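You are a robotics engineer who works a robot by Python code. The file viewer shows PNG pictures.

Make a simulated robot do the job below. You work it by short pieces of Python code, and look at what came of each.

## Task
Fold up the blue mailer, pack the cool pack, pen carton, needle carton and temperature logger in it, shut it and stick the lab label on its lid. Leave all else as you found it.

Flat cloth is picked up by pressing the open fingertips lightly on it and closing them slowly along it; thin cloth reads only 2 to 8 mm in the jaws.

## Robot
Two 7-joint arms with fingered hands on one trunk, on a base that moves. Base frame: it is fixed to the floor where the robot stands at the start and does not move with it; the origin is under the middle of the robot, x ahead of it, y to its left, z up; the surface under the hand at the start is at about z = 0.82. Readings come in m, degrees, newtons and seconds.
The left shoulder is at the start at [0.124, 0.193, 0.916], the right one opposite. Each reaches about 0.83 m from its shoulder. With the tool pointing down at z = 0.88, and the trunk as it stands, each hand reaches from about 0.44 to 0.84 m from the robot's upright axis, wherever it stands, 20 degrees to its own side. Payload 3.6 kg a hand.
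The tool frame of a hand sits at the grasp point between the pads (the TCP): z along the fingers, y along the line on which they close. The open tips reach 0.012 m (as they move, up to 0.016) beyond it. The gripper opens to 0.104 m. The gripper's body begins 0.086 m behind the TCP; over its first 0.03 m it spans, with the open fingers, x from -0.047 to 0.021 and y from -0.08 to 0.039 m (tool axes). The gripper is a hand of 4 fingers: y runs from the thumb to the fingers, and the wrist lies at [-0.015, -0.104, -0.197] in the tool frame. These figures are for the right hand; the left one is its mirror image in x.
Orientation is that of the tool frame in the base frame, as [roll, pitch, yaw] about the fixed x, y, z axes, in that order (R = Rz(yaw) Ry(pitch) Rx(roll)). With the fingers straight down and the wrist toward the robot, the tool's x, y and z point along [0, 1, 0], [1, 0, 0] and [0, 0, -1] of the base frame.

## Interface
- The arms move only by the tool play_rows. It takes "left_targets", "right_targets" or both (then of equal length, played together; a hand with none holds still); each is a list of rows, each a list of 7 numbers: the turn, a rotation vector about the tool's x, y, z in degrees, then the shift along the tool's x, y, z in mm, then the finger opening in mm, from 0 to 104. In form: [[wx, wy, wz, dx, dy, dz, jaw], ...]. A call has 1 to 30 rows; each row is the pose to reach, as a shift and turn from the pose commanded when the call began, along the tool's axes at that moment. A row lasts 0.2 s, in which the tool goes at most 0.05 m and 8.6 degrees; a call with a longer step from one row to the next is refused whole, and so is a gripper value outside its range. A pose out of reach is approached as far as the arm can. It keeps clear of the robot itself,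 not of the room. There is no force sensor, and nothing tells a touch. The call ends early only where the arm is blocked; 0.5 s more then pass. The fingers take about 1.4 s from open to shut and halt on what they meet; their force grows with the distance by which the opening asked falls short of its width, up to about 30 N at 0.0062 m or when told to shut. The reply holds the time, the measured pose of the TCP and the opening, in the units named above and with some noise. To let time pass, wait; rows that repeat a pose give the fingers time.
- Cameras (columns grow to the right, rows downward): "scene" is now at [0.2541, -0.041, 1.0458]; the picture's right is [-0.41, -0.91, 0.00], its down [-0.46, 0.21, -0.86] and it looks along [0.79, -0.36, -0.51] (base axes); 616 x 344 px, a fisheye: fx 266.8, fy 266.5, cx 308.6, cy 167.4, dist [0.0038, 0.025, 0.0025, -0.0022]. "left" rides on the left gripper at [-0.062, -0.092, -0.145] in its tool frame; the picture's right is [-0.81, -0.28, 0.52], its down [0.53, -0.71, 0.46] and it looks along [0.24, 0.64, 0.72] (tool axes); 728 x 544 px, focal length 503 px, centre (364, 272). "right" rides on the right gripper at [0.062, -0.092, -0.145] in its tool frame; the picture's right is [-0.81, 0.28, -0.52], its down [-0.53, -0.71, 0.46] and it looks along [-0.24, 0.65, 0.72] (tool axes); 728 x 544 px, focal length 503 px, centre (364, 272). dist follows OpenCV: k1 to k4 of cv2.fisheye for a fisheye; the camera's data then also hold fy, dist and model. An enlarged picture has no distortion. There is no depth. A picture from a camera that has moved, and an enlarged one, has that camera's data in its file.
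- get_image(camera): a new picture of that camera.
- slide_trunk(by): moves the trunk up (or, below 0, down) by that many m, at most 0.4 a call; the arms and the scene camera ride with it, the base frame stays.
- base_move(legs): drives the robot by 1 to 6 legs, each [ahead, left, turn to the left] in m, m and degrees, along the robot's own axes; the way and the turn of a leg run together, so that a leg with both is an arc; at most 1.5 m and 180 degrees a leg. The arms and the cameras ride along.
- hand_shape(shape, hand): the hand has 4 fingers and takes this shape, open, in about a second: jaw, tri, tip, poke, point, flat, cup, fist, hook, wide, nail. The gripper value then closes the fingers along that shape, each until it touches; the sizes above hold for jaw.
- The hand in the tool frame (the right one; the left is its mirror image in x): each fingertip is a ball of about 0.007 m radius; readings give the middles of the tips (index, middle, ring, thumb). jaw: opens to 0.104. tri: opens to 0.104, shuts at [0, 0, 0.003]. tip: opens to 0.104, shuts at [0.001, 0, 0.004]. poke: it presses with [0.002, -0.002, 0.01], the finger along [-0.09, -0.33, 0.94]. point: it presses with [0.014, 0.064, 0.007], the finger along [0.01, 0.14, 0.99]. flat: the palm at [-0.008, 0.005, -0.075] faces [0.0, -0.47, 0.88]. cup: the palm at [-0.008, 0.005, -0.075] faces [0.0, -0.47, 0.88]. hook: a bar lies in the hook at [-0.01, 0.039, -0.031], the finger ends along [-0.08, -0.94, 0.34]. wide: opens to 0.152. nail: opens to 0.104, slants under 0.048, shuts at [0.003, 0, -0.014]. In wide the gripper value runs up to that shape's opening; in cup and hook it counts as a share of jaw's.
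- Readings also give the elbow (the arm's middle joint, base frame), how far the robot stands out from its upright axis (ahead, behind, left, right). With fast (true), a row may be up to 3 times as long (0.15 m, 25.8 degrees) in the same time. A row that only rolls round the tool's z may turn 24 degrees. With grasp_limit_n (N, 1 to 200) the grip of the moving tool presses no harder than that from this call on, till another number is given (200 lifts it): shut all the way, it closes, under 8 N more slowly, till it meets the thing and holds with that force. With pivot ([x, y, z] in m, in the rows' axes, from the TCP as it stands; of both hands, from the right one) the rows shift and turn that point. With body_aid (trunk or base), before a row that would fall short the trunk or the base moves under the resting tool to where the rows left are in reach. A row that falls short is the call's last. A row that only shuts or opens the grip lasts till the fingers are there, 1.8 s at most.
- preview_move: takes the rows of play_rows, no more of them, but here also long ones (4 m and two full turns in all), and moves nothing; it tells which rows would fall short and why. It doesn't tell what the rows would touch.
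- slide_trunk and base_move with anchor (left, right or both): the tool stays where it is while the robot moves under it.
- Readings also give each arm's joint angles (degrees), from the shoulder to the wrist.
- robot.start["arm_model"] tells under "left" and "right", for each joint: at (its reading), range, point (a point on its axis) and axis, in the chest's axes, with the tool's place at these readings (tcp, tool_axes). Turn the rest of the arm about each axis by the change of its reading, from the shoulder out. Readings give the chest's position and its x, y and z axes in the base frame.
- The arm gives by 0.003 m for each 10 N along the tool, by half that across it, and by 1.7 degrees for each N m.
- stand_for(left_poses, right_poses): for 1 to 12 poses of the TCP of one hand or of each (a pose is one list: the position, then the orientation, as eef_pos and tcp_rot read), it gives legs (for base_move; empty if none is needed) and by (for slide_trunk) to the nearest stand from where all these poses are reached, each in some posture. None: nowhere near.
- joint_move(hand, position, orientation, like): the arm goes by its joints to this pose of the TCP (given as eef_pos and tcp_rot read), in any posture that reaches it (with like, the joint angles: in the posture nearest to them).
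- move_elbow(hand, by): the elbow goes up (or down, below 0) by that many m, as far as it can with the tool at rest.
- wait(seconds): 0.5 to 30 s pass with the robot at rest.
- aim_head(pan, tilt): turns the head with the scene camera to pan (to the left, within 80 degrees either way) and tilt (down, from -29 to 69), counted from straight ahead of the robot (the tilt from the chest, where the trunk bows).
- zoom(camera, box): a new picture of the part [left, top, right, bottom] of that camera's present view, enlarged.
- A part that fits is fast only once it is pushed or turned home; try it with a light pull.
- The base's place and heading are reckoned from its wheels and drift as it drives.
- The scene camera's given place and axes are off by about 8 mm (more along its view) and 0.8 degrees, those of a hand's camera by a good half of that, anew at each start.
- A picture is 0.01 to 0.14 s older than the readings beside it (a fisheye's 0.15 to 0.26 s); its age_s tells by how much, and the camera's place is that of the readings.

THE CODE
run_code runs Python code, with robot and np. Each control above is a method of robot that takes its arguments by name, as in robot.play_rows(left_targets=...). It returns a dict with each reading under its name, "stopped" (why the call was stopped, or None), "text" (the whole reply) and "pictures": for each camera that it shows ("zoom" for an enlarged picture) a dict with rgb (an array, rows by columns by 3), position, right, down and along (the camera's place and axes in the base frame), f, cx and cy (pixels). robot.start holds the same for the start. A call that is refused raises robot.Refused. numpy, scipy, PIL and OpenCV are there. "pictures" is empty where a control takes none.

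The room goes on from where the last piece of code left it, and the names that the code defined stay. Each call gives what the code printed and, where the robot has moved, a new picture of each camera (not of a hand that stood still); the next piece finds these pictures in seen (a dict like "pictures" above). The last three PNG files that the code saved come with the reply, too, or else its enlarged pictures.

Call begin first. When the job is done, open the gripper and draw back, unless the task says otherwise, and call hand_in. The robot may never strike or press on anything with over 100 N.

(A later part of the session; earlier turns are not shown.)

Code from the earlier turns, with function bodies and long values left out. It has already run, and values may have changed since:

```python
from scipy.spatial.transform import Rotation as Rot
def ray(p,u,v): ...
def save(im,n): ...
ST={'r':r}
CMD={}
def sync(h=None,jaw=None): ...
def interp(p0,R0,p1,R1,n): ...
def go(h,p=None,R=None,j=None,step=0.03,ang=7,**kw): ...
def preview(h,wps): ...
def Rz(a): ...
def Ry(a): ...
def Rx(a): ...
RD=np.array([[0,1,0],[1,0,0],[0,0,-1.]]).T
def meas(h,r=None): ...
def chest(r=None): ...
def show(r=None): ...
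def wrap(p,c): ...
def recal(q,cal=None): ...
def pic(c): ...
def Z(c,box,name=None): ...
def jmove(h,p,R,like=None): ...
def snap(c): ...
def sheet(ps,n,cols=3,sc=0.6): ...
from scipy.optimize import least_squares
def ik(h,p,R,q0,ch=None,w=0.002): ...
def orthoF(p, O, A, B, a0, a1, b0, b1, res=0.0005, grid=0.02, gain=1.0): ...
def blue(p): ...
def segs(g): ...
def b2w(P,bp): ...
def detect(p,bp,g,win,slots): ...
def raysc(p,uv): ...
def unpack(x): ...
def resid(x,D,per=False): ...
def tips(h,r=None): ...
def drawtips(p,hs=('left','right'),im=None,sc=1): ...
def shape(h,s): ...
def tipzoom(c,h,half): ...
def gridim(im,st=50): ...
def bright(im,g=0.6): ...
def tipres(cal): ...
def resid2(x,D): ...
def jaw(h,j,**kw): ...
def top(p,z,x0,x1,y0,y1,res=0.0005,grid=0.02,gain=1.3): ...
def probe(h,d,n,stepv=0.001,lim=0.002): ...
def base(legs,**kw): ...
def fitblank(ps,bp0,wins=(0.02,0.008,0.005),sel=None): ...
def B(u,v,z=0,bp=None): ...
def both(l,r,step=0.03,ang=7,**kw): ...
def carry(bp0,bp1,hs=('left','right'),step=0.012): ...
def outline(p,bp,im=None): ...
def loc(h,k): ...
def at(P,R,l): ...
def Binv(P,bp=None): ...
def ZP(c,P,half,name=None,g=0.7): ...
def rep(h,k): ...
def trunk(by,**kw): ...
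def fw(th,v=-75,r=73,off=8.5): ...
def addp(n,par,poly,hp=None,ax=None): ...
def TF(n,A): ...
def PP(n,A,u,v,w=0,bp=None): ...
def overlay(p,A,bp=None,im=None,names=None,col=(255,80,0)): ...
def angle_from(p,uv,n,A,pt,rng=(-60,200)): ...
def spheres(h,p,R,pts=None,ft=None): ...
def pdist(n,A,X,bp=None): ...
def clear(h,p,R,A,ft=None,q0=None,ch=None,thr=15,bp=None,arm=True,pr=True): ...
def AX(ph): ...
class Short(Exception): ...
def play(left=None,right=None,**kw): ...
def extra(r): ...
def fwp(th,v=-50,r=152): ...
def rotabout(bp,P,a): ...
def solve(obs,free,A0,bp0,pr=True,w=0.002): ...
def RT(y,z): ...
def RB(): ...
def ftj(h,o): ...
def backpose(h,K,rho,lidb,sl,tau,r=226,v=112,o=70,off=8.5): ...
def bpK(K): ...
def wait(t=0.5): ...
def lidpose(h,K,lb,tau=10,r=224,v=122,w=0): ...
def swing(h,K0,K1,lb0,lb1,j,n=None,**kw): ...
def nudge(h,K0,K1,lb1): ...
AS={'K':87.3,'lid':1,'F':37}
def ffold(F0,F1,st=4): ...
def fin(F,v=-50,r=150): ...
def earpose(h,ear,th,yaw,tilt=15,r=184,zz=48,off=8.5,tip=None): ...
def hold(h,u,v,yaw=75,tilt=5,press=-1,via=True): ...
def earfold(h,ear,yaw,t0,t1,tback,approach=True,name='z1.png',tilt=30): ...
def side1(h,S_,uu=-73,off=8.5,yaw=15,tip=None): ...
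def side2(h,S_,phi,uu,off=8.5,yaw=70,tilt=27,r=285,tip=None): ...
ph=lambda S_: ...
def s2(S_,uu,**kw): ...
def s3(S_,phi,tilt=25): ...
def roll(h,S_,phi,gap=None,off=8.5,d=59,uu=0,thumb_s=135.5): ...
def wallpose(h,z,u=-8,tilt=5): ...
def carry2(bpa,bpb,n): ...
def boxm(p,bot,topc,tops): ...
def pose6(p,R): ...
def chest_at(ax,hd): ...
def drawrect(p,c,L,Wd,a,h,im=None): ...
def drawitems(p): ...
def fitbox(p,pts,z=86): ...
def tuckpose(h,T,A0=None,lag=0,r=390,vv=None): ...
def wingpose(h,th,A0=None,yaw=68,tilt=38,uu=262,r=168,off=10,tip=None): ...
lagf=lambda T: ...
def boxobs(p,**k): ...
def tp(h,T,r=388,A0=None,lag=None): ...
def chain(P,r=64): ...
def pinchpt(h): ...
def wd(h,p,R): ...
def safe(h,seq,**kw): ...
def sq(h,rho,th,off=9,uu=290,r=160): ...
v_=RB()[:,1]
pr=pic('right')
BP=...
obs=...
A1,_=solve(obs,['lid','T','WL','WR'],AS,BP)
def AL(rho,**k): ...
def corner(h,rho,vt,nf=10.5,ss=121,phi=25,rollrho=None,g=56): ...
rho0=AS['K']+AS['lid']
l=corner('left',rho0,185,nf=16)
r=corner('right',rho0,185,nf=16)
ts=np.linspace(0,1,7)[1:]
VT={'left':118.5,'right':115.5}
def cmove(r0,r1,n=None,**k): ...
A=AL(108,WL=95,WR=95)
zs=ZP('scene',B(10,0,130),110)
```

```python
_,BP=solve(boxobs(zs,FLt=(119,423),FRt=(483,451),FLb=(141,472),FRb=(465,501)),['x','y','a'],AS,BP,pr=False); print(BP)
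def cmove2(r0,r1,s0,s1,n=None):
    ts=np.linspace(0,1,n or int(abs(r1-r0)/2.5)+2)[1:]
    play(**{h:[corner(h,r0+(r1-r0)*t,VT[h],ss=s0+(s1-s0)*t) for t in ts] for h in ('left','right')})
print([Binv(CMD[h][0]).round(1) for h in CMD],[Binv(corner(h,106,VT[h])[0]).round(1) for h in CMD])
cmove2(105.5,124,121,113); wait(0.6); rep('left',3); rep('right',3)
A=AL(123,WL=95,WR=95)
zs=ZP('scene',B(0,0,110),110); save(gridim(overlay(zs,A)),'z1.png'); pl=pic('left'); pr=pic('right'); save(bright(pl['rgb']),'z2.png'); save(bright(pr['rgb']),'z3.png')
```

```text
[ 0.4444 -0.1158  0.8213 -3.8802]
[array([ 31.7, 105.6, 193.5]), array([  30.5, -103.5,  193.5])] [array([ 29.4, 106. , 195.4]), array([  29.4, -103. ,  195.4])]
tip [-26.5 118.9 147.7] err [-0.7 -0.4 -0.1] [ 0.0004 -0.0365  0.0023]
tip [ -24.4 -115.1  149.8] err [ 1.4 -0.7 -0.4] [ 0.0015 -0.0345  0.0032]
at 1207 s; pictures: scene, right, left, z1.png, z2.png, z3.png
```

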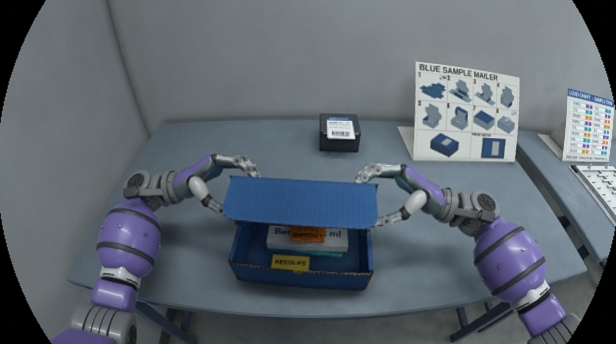

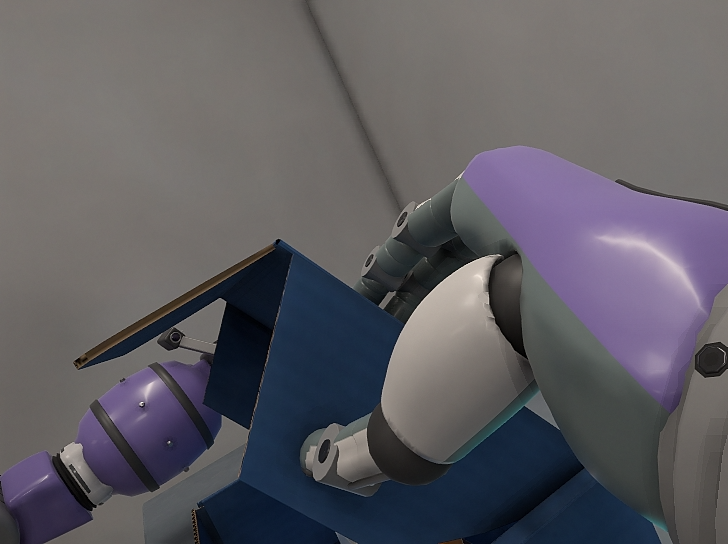

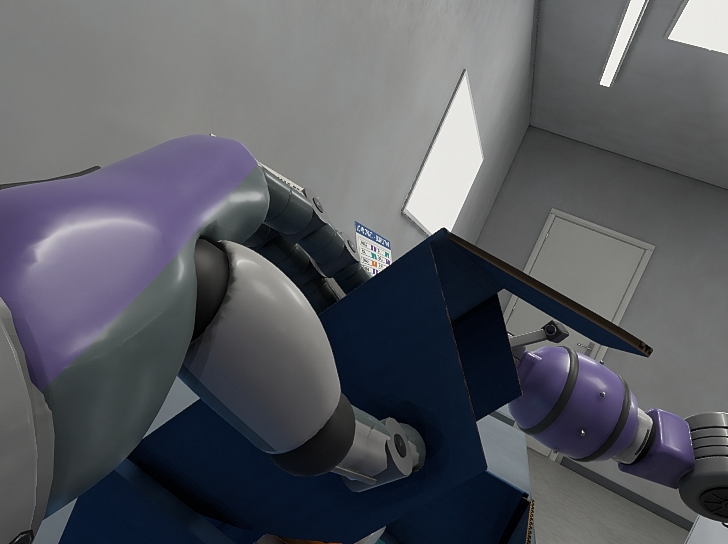

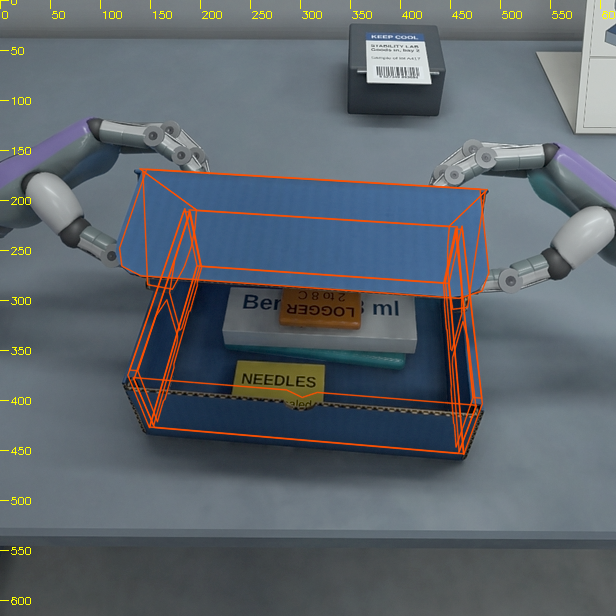

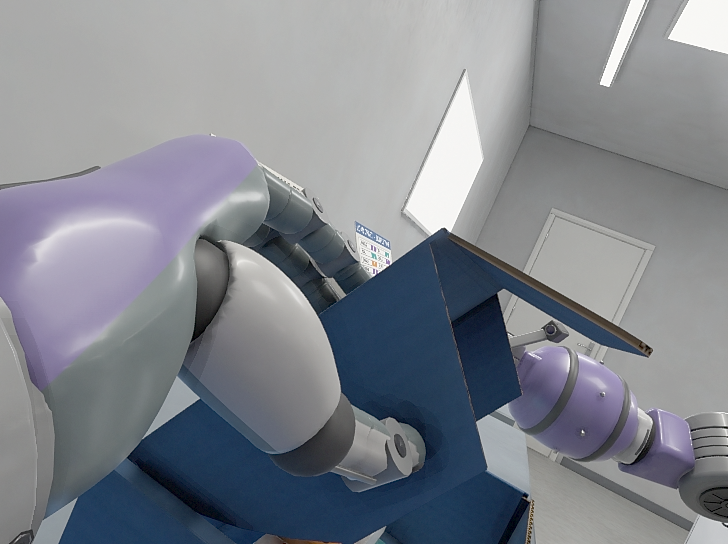

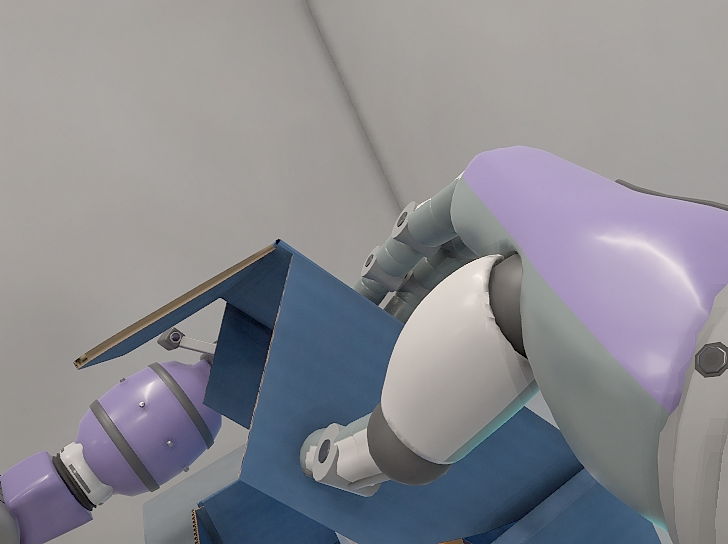

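```python
def solvep(obs,A0,bp0,free=('lid','T')):
    def un(x):
        bp=np.array(bp0,float); bp[0]+=x[0]/1000; bp[1]+=x[1]/1000; bp[3]+=x[2]; A=dict(A0)
        for n,v in zip(free,x[4:]): A[n]+=v
        return A,bp
    def X_(n,A,pt,bp,pit):
        X=PP(n,A,*pt,bp=bp); O=PP('base',A,-82.5,0,-2.8,bp=bp); ax=Rz(bp[3])@np.array([0,1.,0])
        return O+Rot.from_rotvec(-ax*np.radians(pit)).apply(X-O)
    def f(x):
        A,bp=un(x); o=[]
        for p,n,pt,uv in obs:
            X=X_(n,A,pt,bp,x[3]); d=ray(p,*uv); e=X-p['position']; o+=list((e-d*(e@d))*1000)
        return np.r_[o,x*0.002]
    s=least_squares(f,np.zeros(4+len(free)),loss='soft_l1',f_scale=2); A,bp=un(s.x)
    print('pitch',round(s.x[3],1),bp,{k:round(A[k],1) for k in free},np.linalg.norm(s.fun[:3*len(obs)].reshape(-1,3),axis=1).round(1)); return A,bp,s.x[3]
obs=boxobs(zs,FLt=(123,383),FRt=(484,412),FLb=(146,433),FRb=(466,460))
obs+=[(pl,'lid',(324,114.5,-2),(444,229)),(pr,'lid',(324,-114.5,-2),(279,240)),(pl,'WL',(294,188.5,-2),(486,469)),(pr,'WR',(294,-188.5,-2),(239,479)),(pl,'lid',(167,116,-2),(128,459)),(pr,'lid',(167,-116,-2),(585,469)),(pl,'T',(402.5,95,-1),(652,352)),(pr,'T',(402.5,-95,-1),(76,365)),(pl,'base',(-81.5,-126.5,82.5),(532,497)),(pr,'base',(-81.5,126.5,82.5),(193,508))]
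A2,bp2,pit=solvep(obs,AL(123,WL=95,WR=95),BP,free=('lid','T','WL','WR'))
save(bright(ZP('scene',B(-40,120,30),40)['rgb']),'z1.png')
```

```text
pitch -0.6 [ 0.4366 -0.1145  0.8213 -3.626 ] {'lid': np.float64(31.3), 'T': np.float64(67.4), 'WL': np.float64(78.7), 'WR': np.float64(92.1)} [1.4 1.1 3.7 3.5 3.7 3.6 1.  1.9 3.6 5.8 1.4 2.  1.7 2.3]
at 1207 s; pictures: z1.png
```

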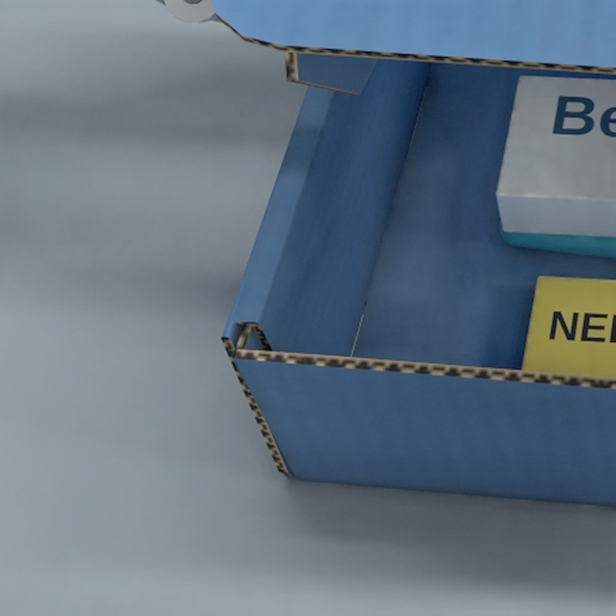

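```python
BP=bp2; print([Binv(CMD[h][0]).round(1) for h in CMD],[Binv(corner(h,121,VT[h],ss=108)[0]).round(1) for h in CMD])
cmove2(120.5,144,109,108); wait(0.6); rep('left',3); rep('right',3)
A=AL(143,WL=95,WR=95)
zs=ZP('scene',B(-20,0,80),110); save(gridim(overlay(zs,A)),'z1.png'); pl=pic('left'); pr=pic('right'); save(overlay(pl,A),'z2.png'); save(overlay(pr,A),'z3.png')
```

```text
[array([ 10.5, 105.2, 167.3]), array([   9.6, -103.9,  167.3])] [array([  9.1, 106. , 167. ]), array([   9.1, -103. ,  167. ])]
tip [-34.9 116.1 106.8] err [ 0.5 -1.5  0.4] [ 0.0005 -0.0334  0.0029]
tip [ -36.8 -116.2  103.9] err [ 0.8 -0.7 -0.3] [-0.0001 -0.0366  0.003 ]
at 1210 s; pictures: scene, right, left, z1.png, z2.png, z3.png
```

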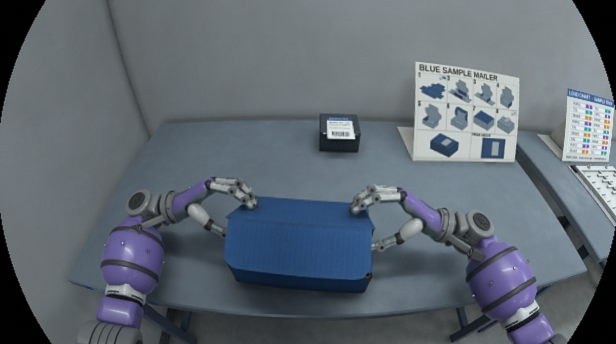

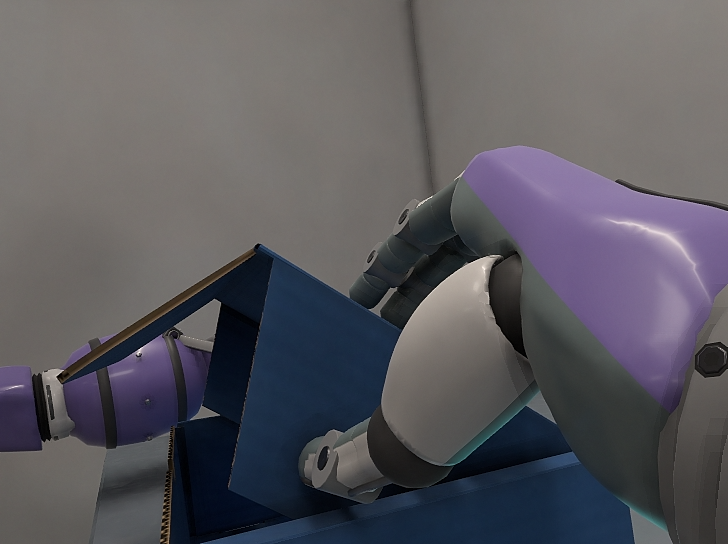

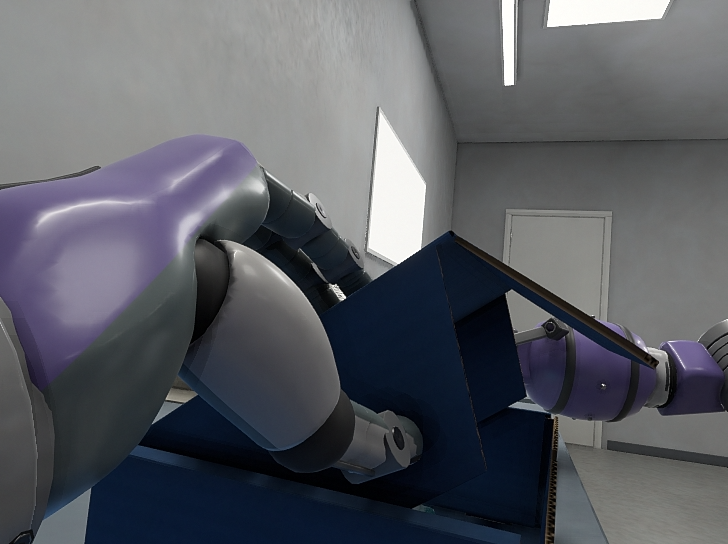

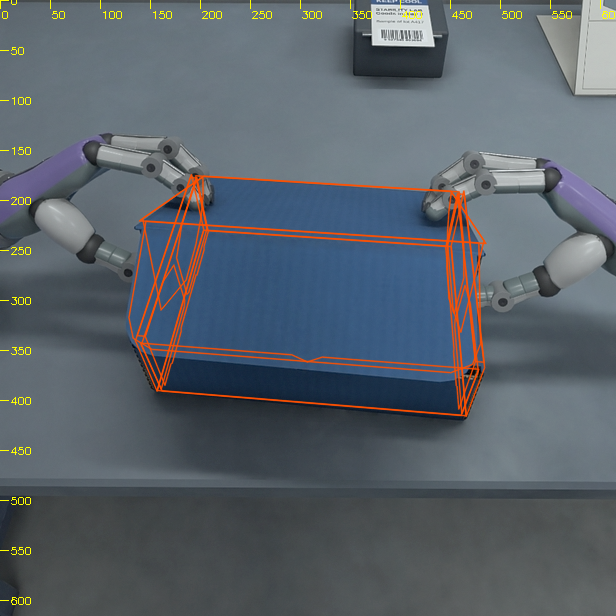

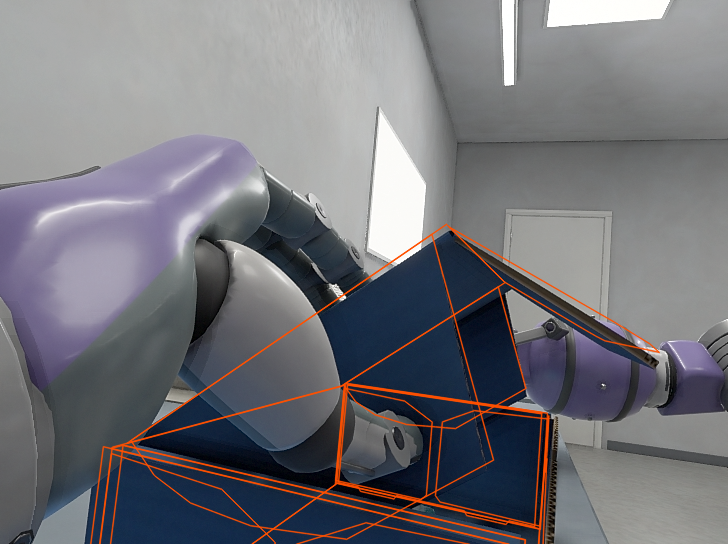

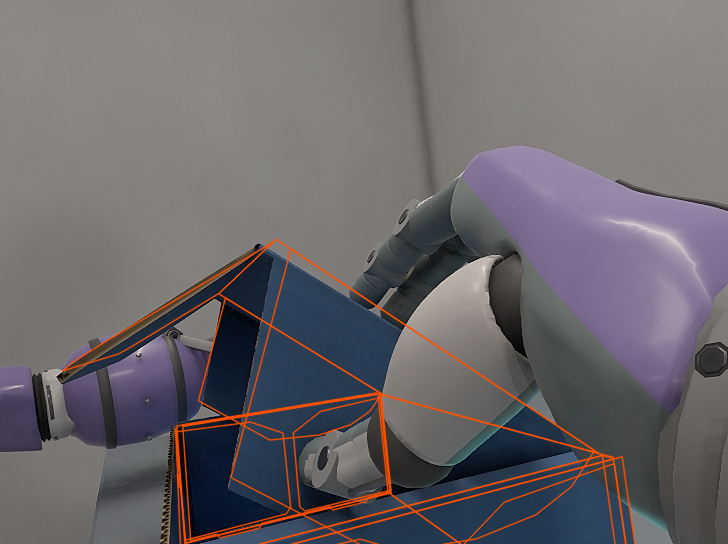

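```python
VT={'left':127,'right':125}
cmove2(144,144,108,108,n=3); wait(0.3)
p,R,g=corner('right',144,125,ss=108,nf=22); go('right',p,R,step=0.006); go('right',p-v_*0.06+[0,0,0.03],step=0.02); wait(0.6)
zs=ZP('scene',B(-20,0,80),110); save(gridim(zs['rgb']),'z1.png'); pl=pic('left'); pr=pic('right'); save(gridim(bright(pl['rgb'])),'z2.png'); save(gridim(bright(pr['rgb'])),'z3.png'); show()
```

```text
left [ 0.4262 -0.0021  0.9521] gap 0.0484 jaw err [-0.3 -3.   1.4] [-0.  -0.1 -0.3] elb [0.167 0.172 0.938] q [48.3, 20.3, -0.3, 71.3, 119.0, -94.0, -47.9]
right [ 0.4144 -0.2885  0.9875] gap 0.0566 jaw err [-0.7 -2.5 -2.5] [ 0.4 -0.  -0.3] elb [ 0.117 -0.53   0.967] q [35.7, 41.2, -7.3, 89.3, 141.0, -71.5, -51.8]
at 1214 s; pictures: scene, right, left, z1.png, z2.png, z3.png
```

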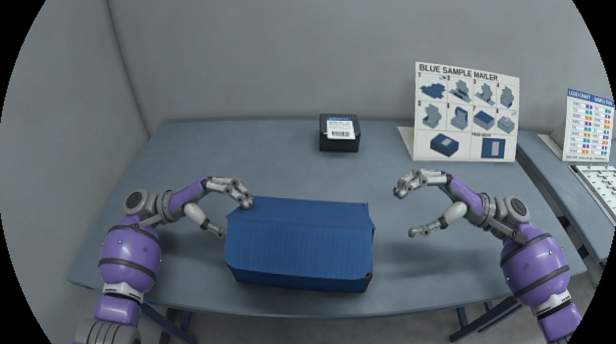

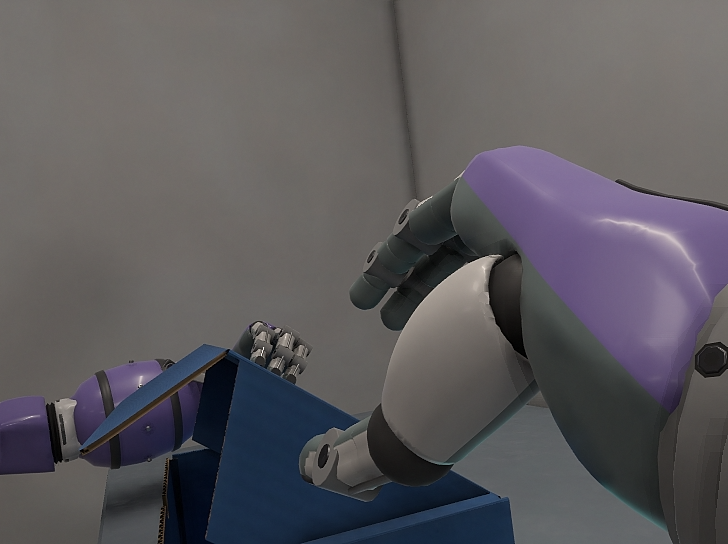

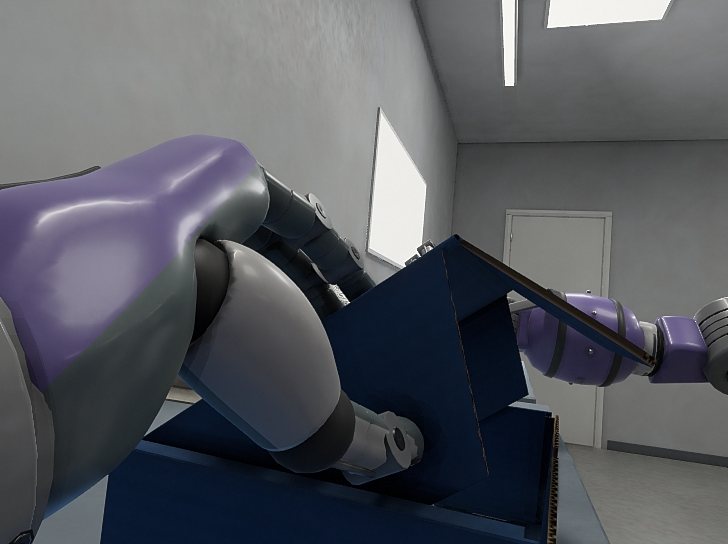

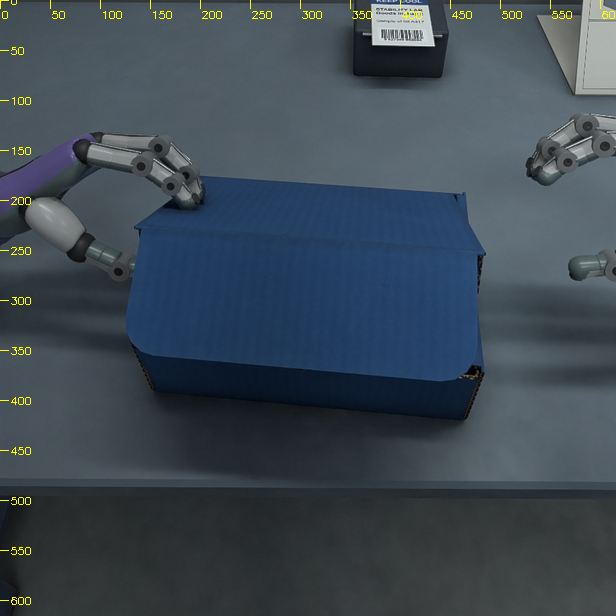

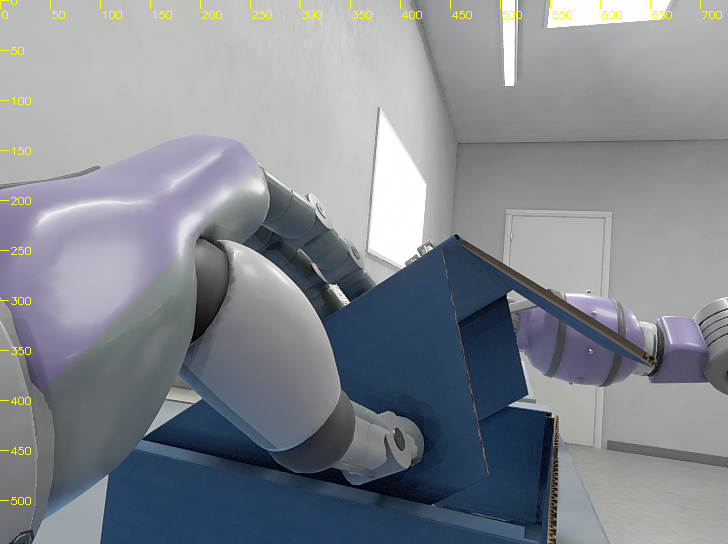

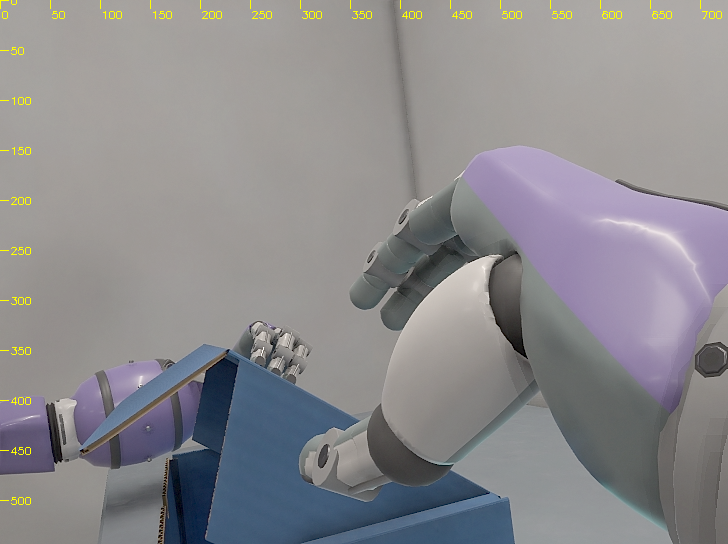

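```python
def lidfit(zs,pts,free=('x','y','a','lid','T')):
    d={'FLb':('base',(-82.5,126.5,-2)),'FRb':('base',(-82.5,-126.5,-2)),'FRt':('base',(-81.5,-126.5,82.5)),'FLt':('base',(-81.5,126.5,82.5)),'RRt':('base',(81.5,-126.5,82.5)),'RLt':('base',(81.5,126.5,82.5)),'cL':('lid',(324,114.5,-2)),'cR':('lid',(324,-114.5,-2)),'tL':('T',(402.5,92,-2)),'tR':('T',(402.5,-92,-2))}
    return [(zs,*d[k],uv) for k,uv in pts.items()]
obs=lidfit(zs,dict(FLb=(155,390),FRb=(467,419),FRt=(484,371),RRt=(466,193),cL=(134,228),cR=(486,255)))+lidfit(pl,dict(cL=(456,235),tL=(654,362)))+lidfit(pr,dict(cR=(229,349),tR=(83,450),RRt=(509,497)))
A1,BP=solve(obs,['x','y','a','lid','T'],AL(144,WL=90,WR=90),BP); AS.update(A1)
p,R,g=corner('left',144,133,ss=108,nf=24); go('left',p,R,step=0.004); wait(1.0)
zs=ZP('scene',B(-20,0,80),110); save(gridim(overlay(zs,AS)),'z1.png'); pl=pic('left'); pr=pic('right'); save(gridim(overlay(pr,AS)),'z3.png'); rep('left',1)
```

```text
{'K': 90.0, 'lid': 54.7, 'F': 89.0, 'eKR': 90.0, 'eFR': 90.0, 'SR': 90.0, 'PR': 90.0, 'IR': 90.0, 'eKL': 90.0, 'eFL': 90.0, 'SL': 90.0, 'PL': 90.0, 'IL': 90.0, 'T': 64.5, 'WL': 90.0, 'WR': 90.0} [ 0.436  -0.1145  0.8213 -4.1854] res [1.2 1.4 0.7 0.9 4.  3.7 1.3 2.9 2.3 4.9 5. ]
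tip [ 17.2  99.7 160.5] err [-0.  -1.9 -0.8] [0.011  0.0355 0.0042]
at 1217 s; pictures: scene, left, z1.png, z3.png
```

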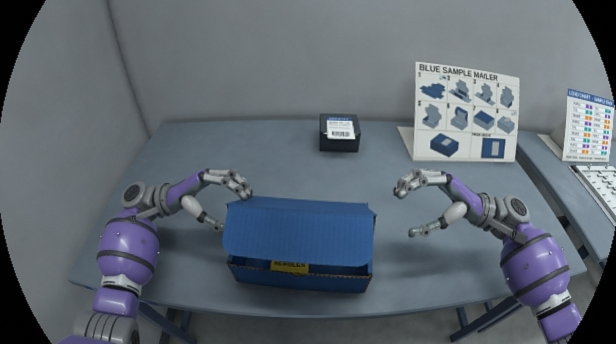

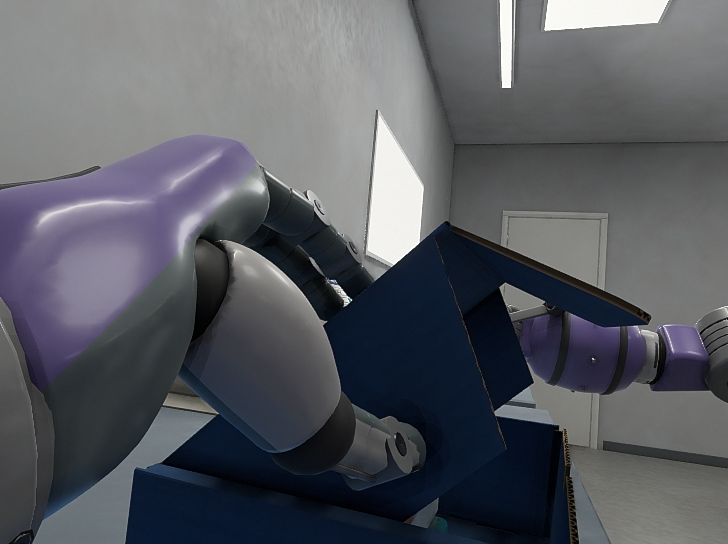

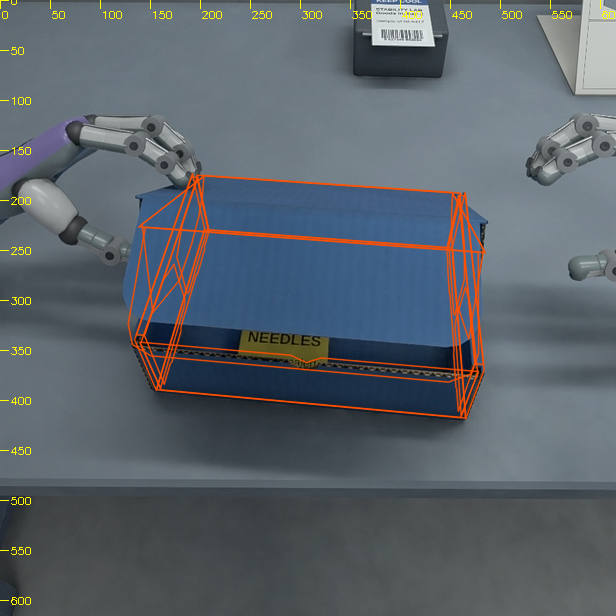

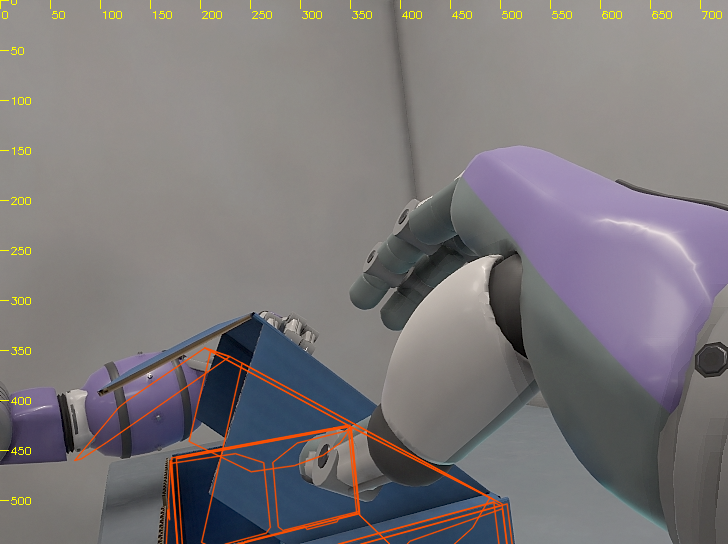

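```python
p,R,g=corner('left',145,133,ss=108,nf=10.5); go('left',p,R,step=0.004); wait(0.3)
def front(rho,T,sf=122,a=46,vv=15,of=9.8,ot=9.8,h='right'):
    A=AL(rho,T=T); Pf=PP('lid',A,164.5+sf,vv,-of); Pt=PP('T',A,324+a,vv,-ot); d=Pf-Pt; g=np.linalg.norm(d)*1000-14.8; y=d/np.linalg.norm(d)
    x=RB()[:,1]; R=np.column_stack([x,y,np.cross(x,y)]); F=np.array(ftj(h,g))
    return at(Pt,R,F[3]),R,float(g)
for rho,T in ((145,62),(145,85),(145,111),(151,111),(158,108)):
    p,R,g=front(rho,T); print(rho,T,round(g,1),Binv(p).round(0),'tilt',round(np.degrees(np.arcsin((R[:,2]@RB()[:,0]))),1),wd('right',p,R),'tip',Binv(PP('T',AL(rho,T=T),402.5,0,-2.8)).round(1),end=' '); clear('right',p,R,AL(rho,T=T),ftj('right',g),q0=[80,20,-60,125,0,-100,60],thr=12)
p,R,g=front(145,62,of=25,ot=25)
seq=[(np.array([0.43,-0.33,1.07]),Rz(60)@Ry(-25)@RD),(np.array([0.42,-0.2,1.08]),Rz(30)@Ry(-12)@RD),(p+[0.02,0,0.03],R),(p,R),front(145,62)[:2],front(145,111)[:2],front(158,108)[:2]]
print([wd('right',*x) for x in seq]); print(preview('right',seq)[:300])
```

```text
145 62 67.0 [-54.  15. 166.] tilt -0.9 0.329 tip [-120.4    0.   142.8] ('q', [99, 17, -78, 125, 44, -114, 99], 'e 0 0.0', 'elb', [0.34, -0.38, 1.12]) {'f0/lid': 1, 'f1/lid': 0, 'f2/lid': 4, 'th/T': 1}
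145 85 60.2 [-50.  15. 158.] tilt 11.9 0.308 tip [-101.8   -0.   117.7] ('q', [105, 15, -92, 130, 33, -114, 109], 'e 0 0.0', 'elb', [0.34, -0.37, 1.14]) {'f0/lid': 1, 'f1/lid': 0, 'f2/lid': 4, 'th/T': 1}
145 111 49.0 [-42.  15. 151.] tilt 26.8 0.303 tip [-70.9   0.  100.5] ('q', [60, 9, -70, 131, -29, -114, 60], 'e 0 0.0', 'elb', [0.23, -0.34, 0.95]) {'f0/lid': 1, 'f1/lid': 0, 'f2/lid': 3, 'th/T': 1}
151 111 49.0 [-49.  15. 137.] tilt 32.8 0.306 tip [-71.7   0.   84.5] ('q', [64, 13, -80, 130, -33, -114, 70], 'e 0 0.0', 'elb', [0.24, -0.36, 0.96]) {'f0/lid': 1, 'f1/lid': 0, 'f2/lid': 3, 'th/T': 1}
158 108 50.5 [-55.  15. 121.] tilt 38.0 0.316 tip [-74.7   0.   66.1] ('q', [65, 14, -88, 128, -39, -114, 76], 'e 0 0.0', 'elb', [0.24, -0.37, 0.96]) {'th/F': 6, 'f0/lid': 1, 'f1/lid': 0, 'f2/lid': 3, 'th/T': 1}
[0.354, 0.272, 0.347, 0.331, 0.329, 0.303, 0.316]
every row is in reach
right fingertips at the last pose, as now bent (base frame): [[0.394, -0.154, 0.958], [0.39, -0.17, 0.958], [0.384, -0.185, 0.961], [0.338, -0.147, 0.915]]
at 1218 s; pictures: scene, left
```

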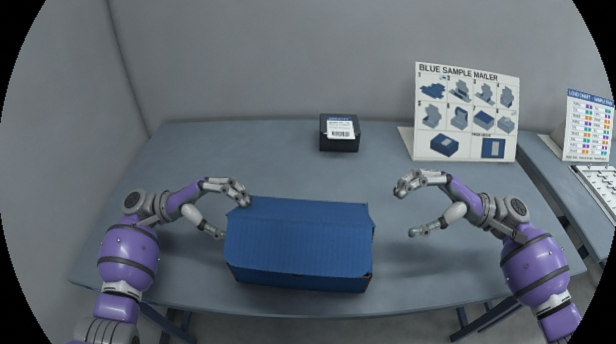

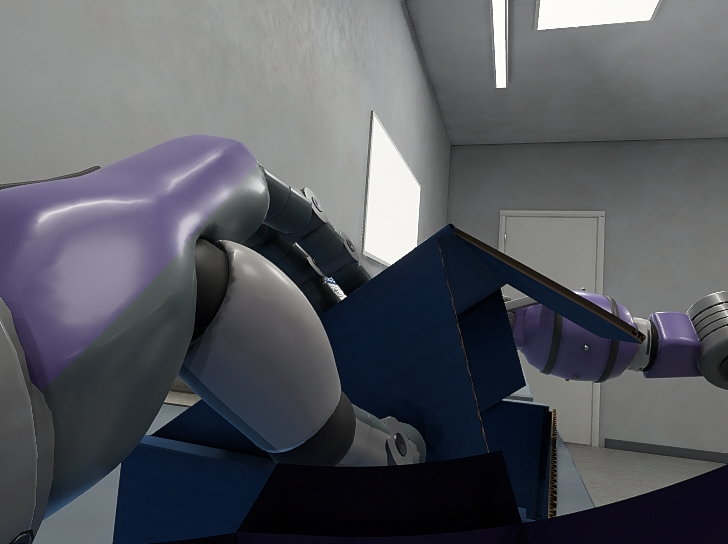

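```python
p,R,g=front(145,62,of=25,ot=25); print(g)
jaw('right',min(g,100))
safe('right',seq[:3]); wait(0.3); sync('right'); go('right',p,R,step=0.012); wait(0.4); rep('right',1); rep('right',3)
pl=pic('left'); save(gridim(overlay(pl,AL(145,T=64))),'z2.png'); pr=pic('right'); save(gridim(overlay(pr,AL(145,T=64))),'z3.png'); show()
```

```text
82.6237837404962
tip [ -3.9   2.8 173. ] err [ 0.1 -1.6 -0.6] [-0.0107  0.0488  0.0039]
tip [-103.6   13.8  176.9] err [ 0.1 -1.6 -0.6] [ 0.0005 -0.051   0.003 ]
left [0.4264 0.0063 0.9495] gap 0.0561 jaw err [-0.2 -0.7  0.6] [-0.  -0.2 -0.1] elb [0.163 0.171 0.938] q [48.9, 20.7, 0.0, 69.5, 119.3, -95.7, -49.6]
right [ 0.3846 -0.0973  0.9969] gap 0.0851 jaw err [-0.  -1.6 -0.6] [0.1 0.3 0.1] elb [ 0.342 -0.383  1.14 ] q [104.4, 17.4, -79.7, 124.7, 49.5, -112.1, 101.2]
at 1227 s; pictures: scene, right, z2.png, z3.png
```

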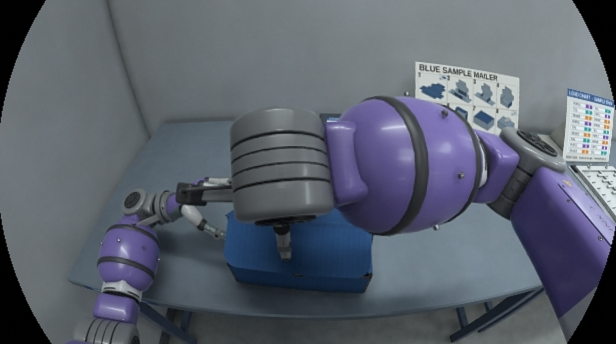

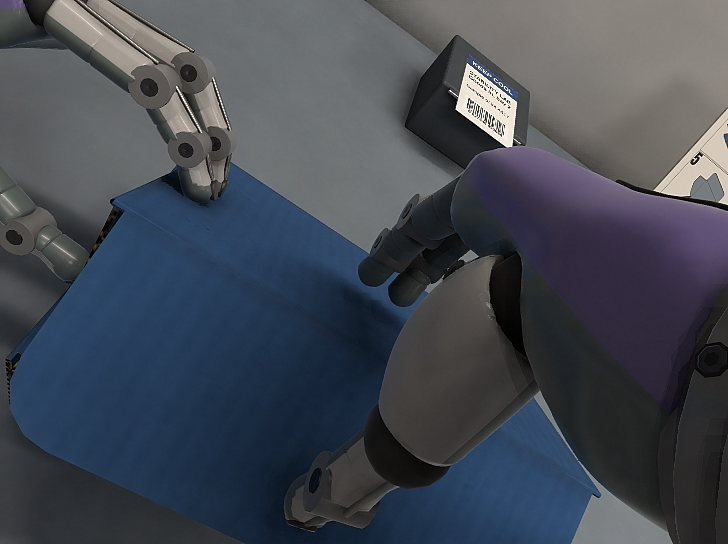

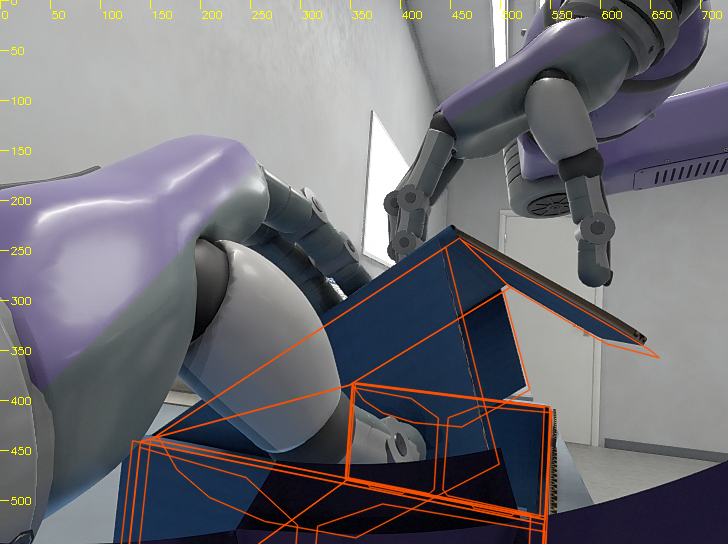

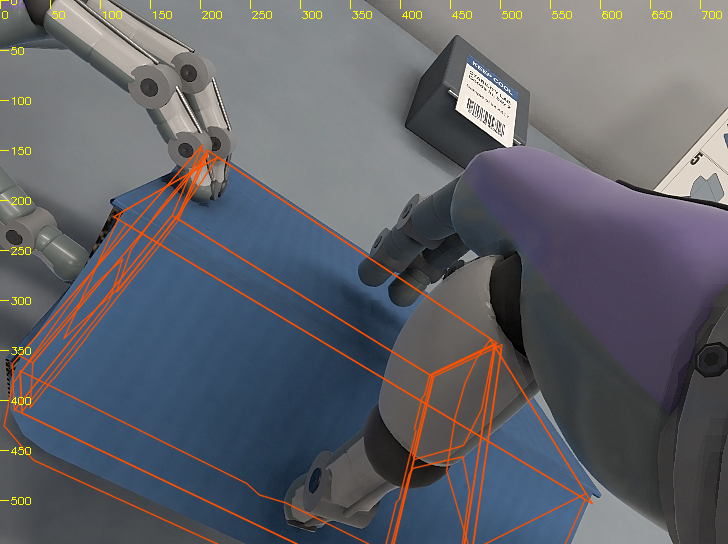

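```python
VV=45
go('right',*front(144,60,of=22,ot=22,vv=VV)[:2],j=front(144,60,of=22,ot=22,vv=VV)[2],step=0.012)
p,R,g=front(145,58,vv=VV); go('right',p,R,j=g,step=0.005); wait(0.4); rep('right',1); rep('right',3)
F=np.array(ftj('left',104)); Rs=RB()@Rz(-62)@RD; ps_=at(B(93,55,60),Rs,F[0])
for A_ in (AL(145,T=64),AL(160,T=105)): clear('left',ps_,Rs,A_,F,q0=[60,35,-25,100,70,-80,-30],thr=22)
pc,Rc,_=CMD['left']
seqL=[(pc+v_*0.05+[0,0,0.015],Rc),(ps_+v_*0.11+RB()[:,0]*0.01+[0,0,0.06],RB()@Rz(-75)@Ry(-20)@RD),(ps_+RB()[:,0]*0.03+v_*0.04+[0,0,0.045],Rs),(ps_+RB()[:,0]*0.02,Rs),(ps_,Rs)]
print(preview('left',seqL)[:200])
for i in range(len(seqL)-1):
    for p_,R_ in interp(*seqL[i],*seqL[i+1],3): print(i,clear('left',p_,R_,AL(145,T=64),F,thr=12,pr=False,arm=False))
```

```text
tip [-11.   33.2 162.1] err [ 1.9 -1.5  0.4] [-0.0102  0.0412  0.0037]
tip [-93.7  43.3 167. ] err [ 1.9 -1.5  0.4] [-0.0002 -0.0417  0.0033]
('q', [67, 28, -32, 87, 66, -81, -38], 'e 0 0.0', 'elb', [0.23, 0.2, 1.0]) {'f0/K': -1, 'f1/K': 12, 'f0/lid': -1, 'f1/lid': 12, 'th/lid': 15, 'th/eKL': 20, 'th/SL': 15, 'th/PL': 15, 'th/IL': 20, 'th/WL': 15}
('q', [67, 28, -32, 87, 66, -81, -38], 'e 0 0.0', 'elb', [0.23, 0.2, 1.0]) {'f0/K': -1, 'f1/K': 12, 'f0/lid': -1, 'f1/lid': 12, 'th/lid': 19, 'th/eKL': 20, 'th/SL': 15, 'th/PL': 15, 'th/IL': 20, 'th/WL': 19}
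every row is in reach
left fingertips at the last pose, as now bent (base frame): [[0.51, -0.124, 0.878], [0.527, -0.121, 0.878], [0.542, -0.115, 0.882], [0.497, -0.054, 0.879]]
0 {}
0 {}
0 {}
1 {}
1 {}
1 {}
2 {}
2 {}
2 {}
3 {'f0/K': 11, 'f0/lid': 11}
3 {'f0/K': 5, 'f0/lid': 5}
3 {'f0/K': -1, 'f0/lid': -1}
at 1230 s; pictures: scene, right
```

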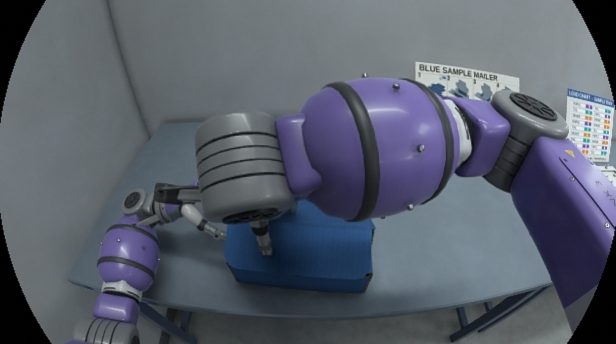

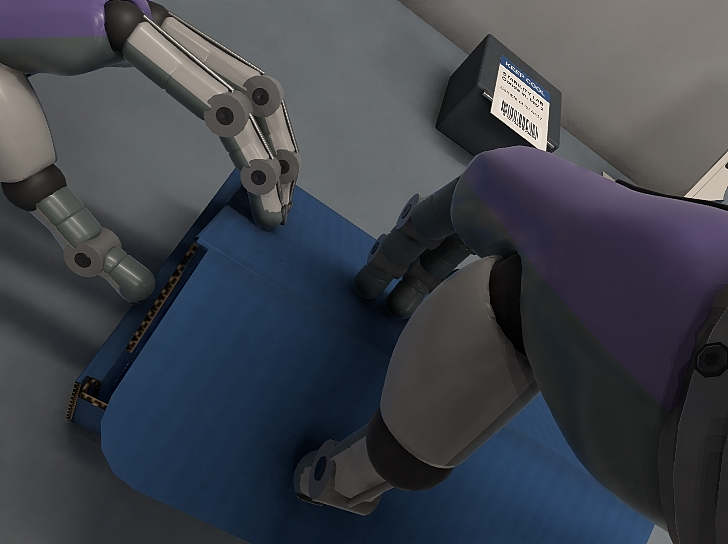

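```python
p,R,g=corner('left',145,140,ss=108,nf=20); go('left',p,R,step=0.006); wait(0.3)
go('left',p+v_*0.05+[0,0,0.015],R,step=0.02)
for p_,R_ in seqL[1:3]: go('left',p_,R_,j=104,step=0.02,ang=6)
wait(0.3); sync('left'); CMD['left'][2]=104
go('left',*seqL[3],step=0.015); go('left',ps_+RB()[:,0]*0.003,Rs,step=0.005); wait(0.5); rep('left',0); rep('right',1)
A=AL(145,T=64); pl=pic('left'); save(gridim(overlay(pl,A)),'z2.png'); pr=pic('right'); save(gridim(overlay(pr,A)),'z3.png')
```

```text
tip [94.  58.1 61.4] err [-0.2 -0.   0.8] [-0.0061  0.0554  0.0032]
tip [-12.3  31.9 162.8] err [ 1.  -2.2  0.8] [-0.0108  0.0408  0.0034]
at 1240 s; pictures: scene, left, z2.png, z3.png
```

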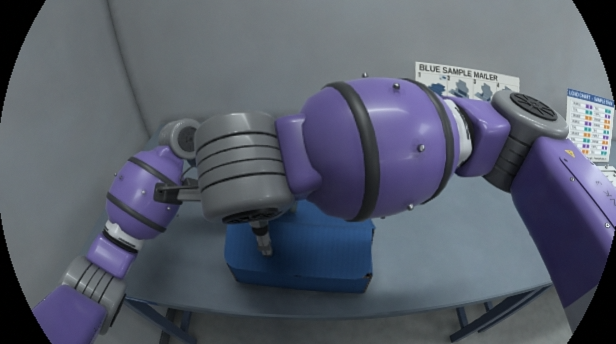

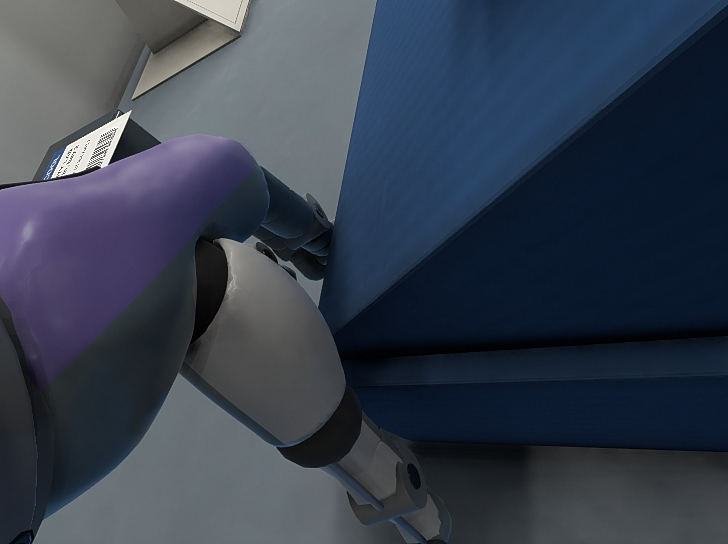

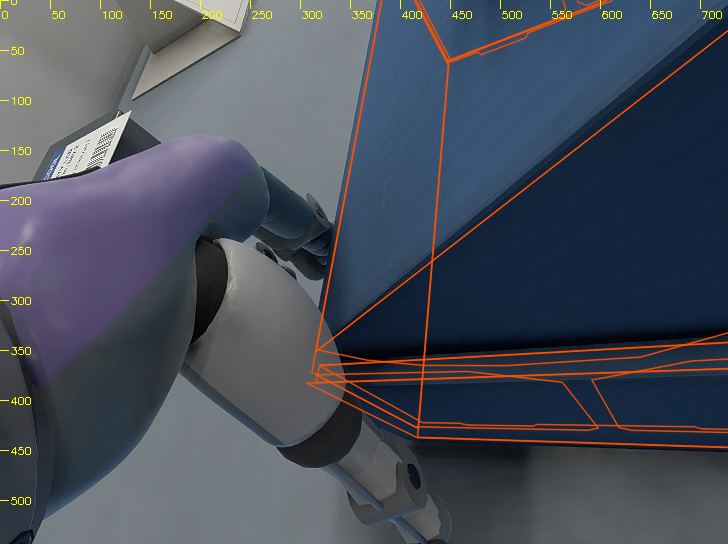

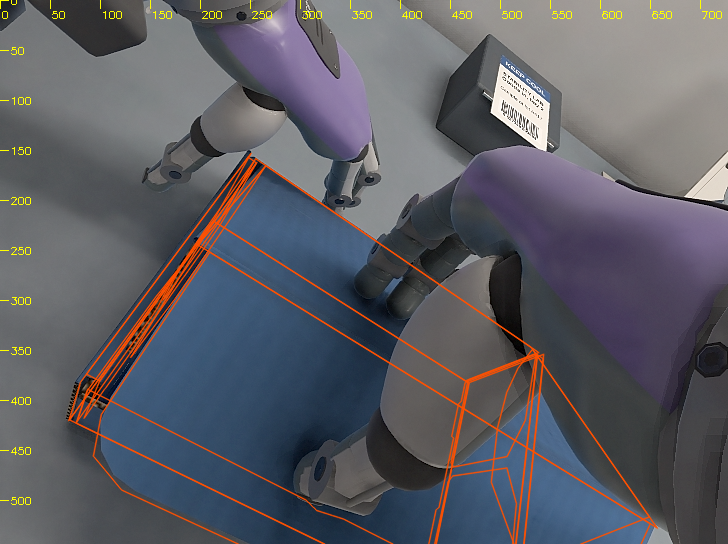

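```python
go('left',ps_+RB()[:,0]*0.0005,Rs,step=0.002)
from scipy.optimize import brentq
def frontg(rho,T,g=54,a=46,**k):
    sf=brentq(lambda s_: front(rho,T,sf=s_,a=a,vv=VV,**k)[2]-g,70,158); p,R,_=front(rho,T,sf=sf,a=a,vv=VV,**k); return p,R,g
# close to the working opening in two steps while keeping both contacts
play(right=[frontg(145,60,g=62),frontg(145,63,g=58),frontg(145,66,g=54)])
play(right=[frontg(145,T) for T in np.linspace(69,110,14)]); wait(0.6); rep('right',1); rep('right',3); rep('left',0)
A=AL(145,T=109); pr=pic('right'); save(gridim(overlay(pr,A)),'z3.png'); zs=ZP('scene',B(-70,0,80),95); save(gridim(overlay(zs,A)),'z1.png'); save(bright(zs['rgb']),'z2.png')
```

```text
tip [ -6.2  33.1 158.1] err [-0.6 -0.8  2.1] [-0.0112  0.034   0.0041]
tip [-76.3  44.1 135.1] err [-0.6 -0.8  2.1] [-0.0001 -0.0397  0.0023]
tip [90.3 63.  58.5] err [ 0.6 -0.4 -0.2] [-0.0058  0.0497  0.0048]
at 1245 s; pictures: scene, right, z3.png, z1.png, z2.png
```

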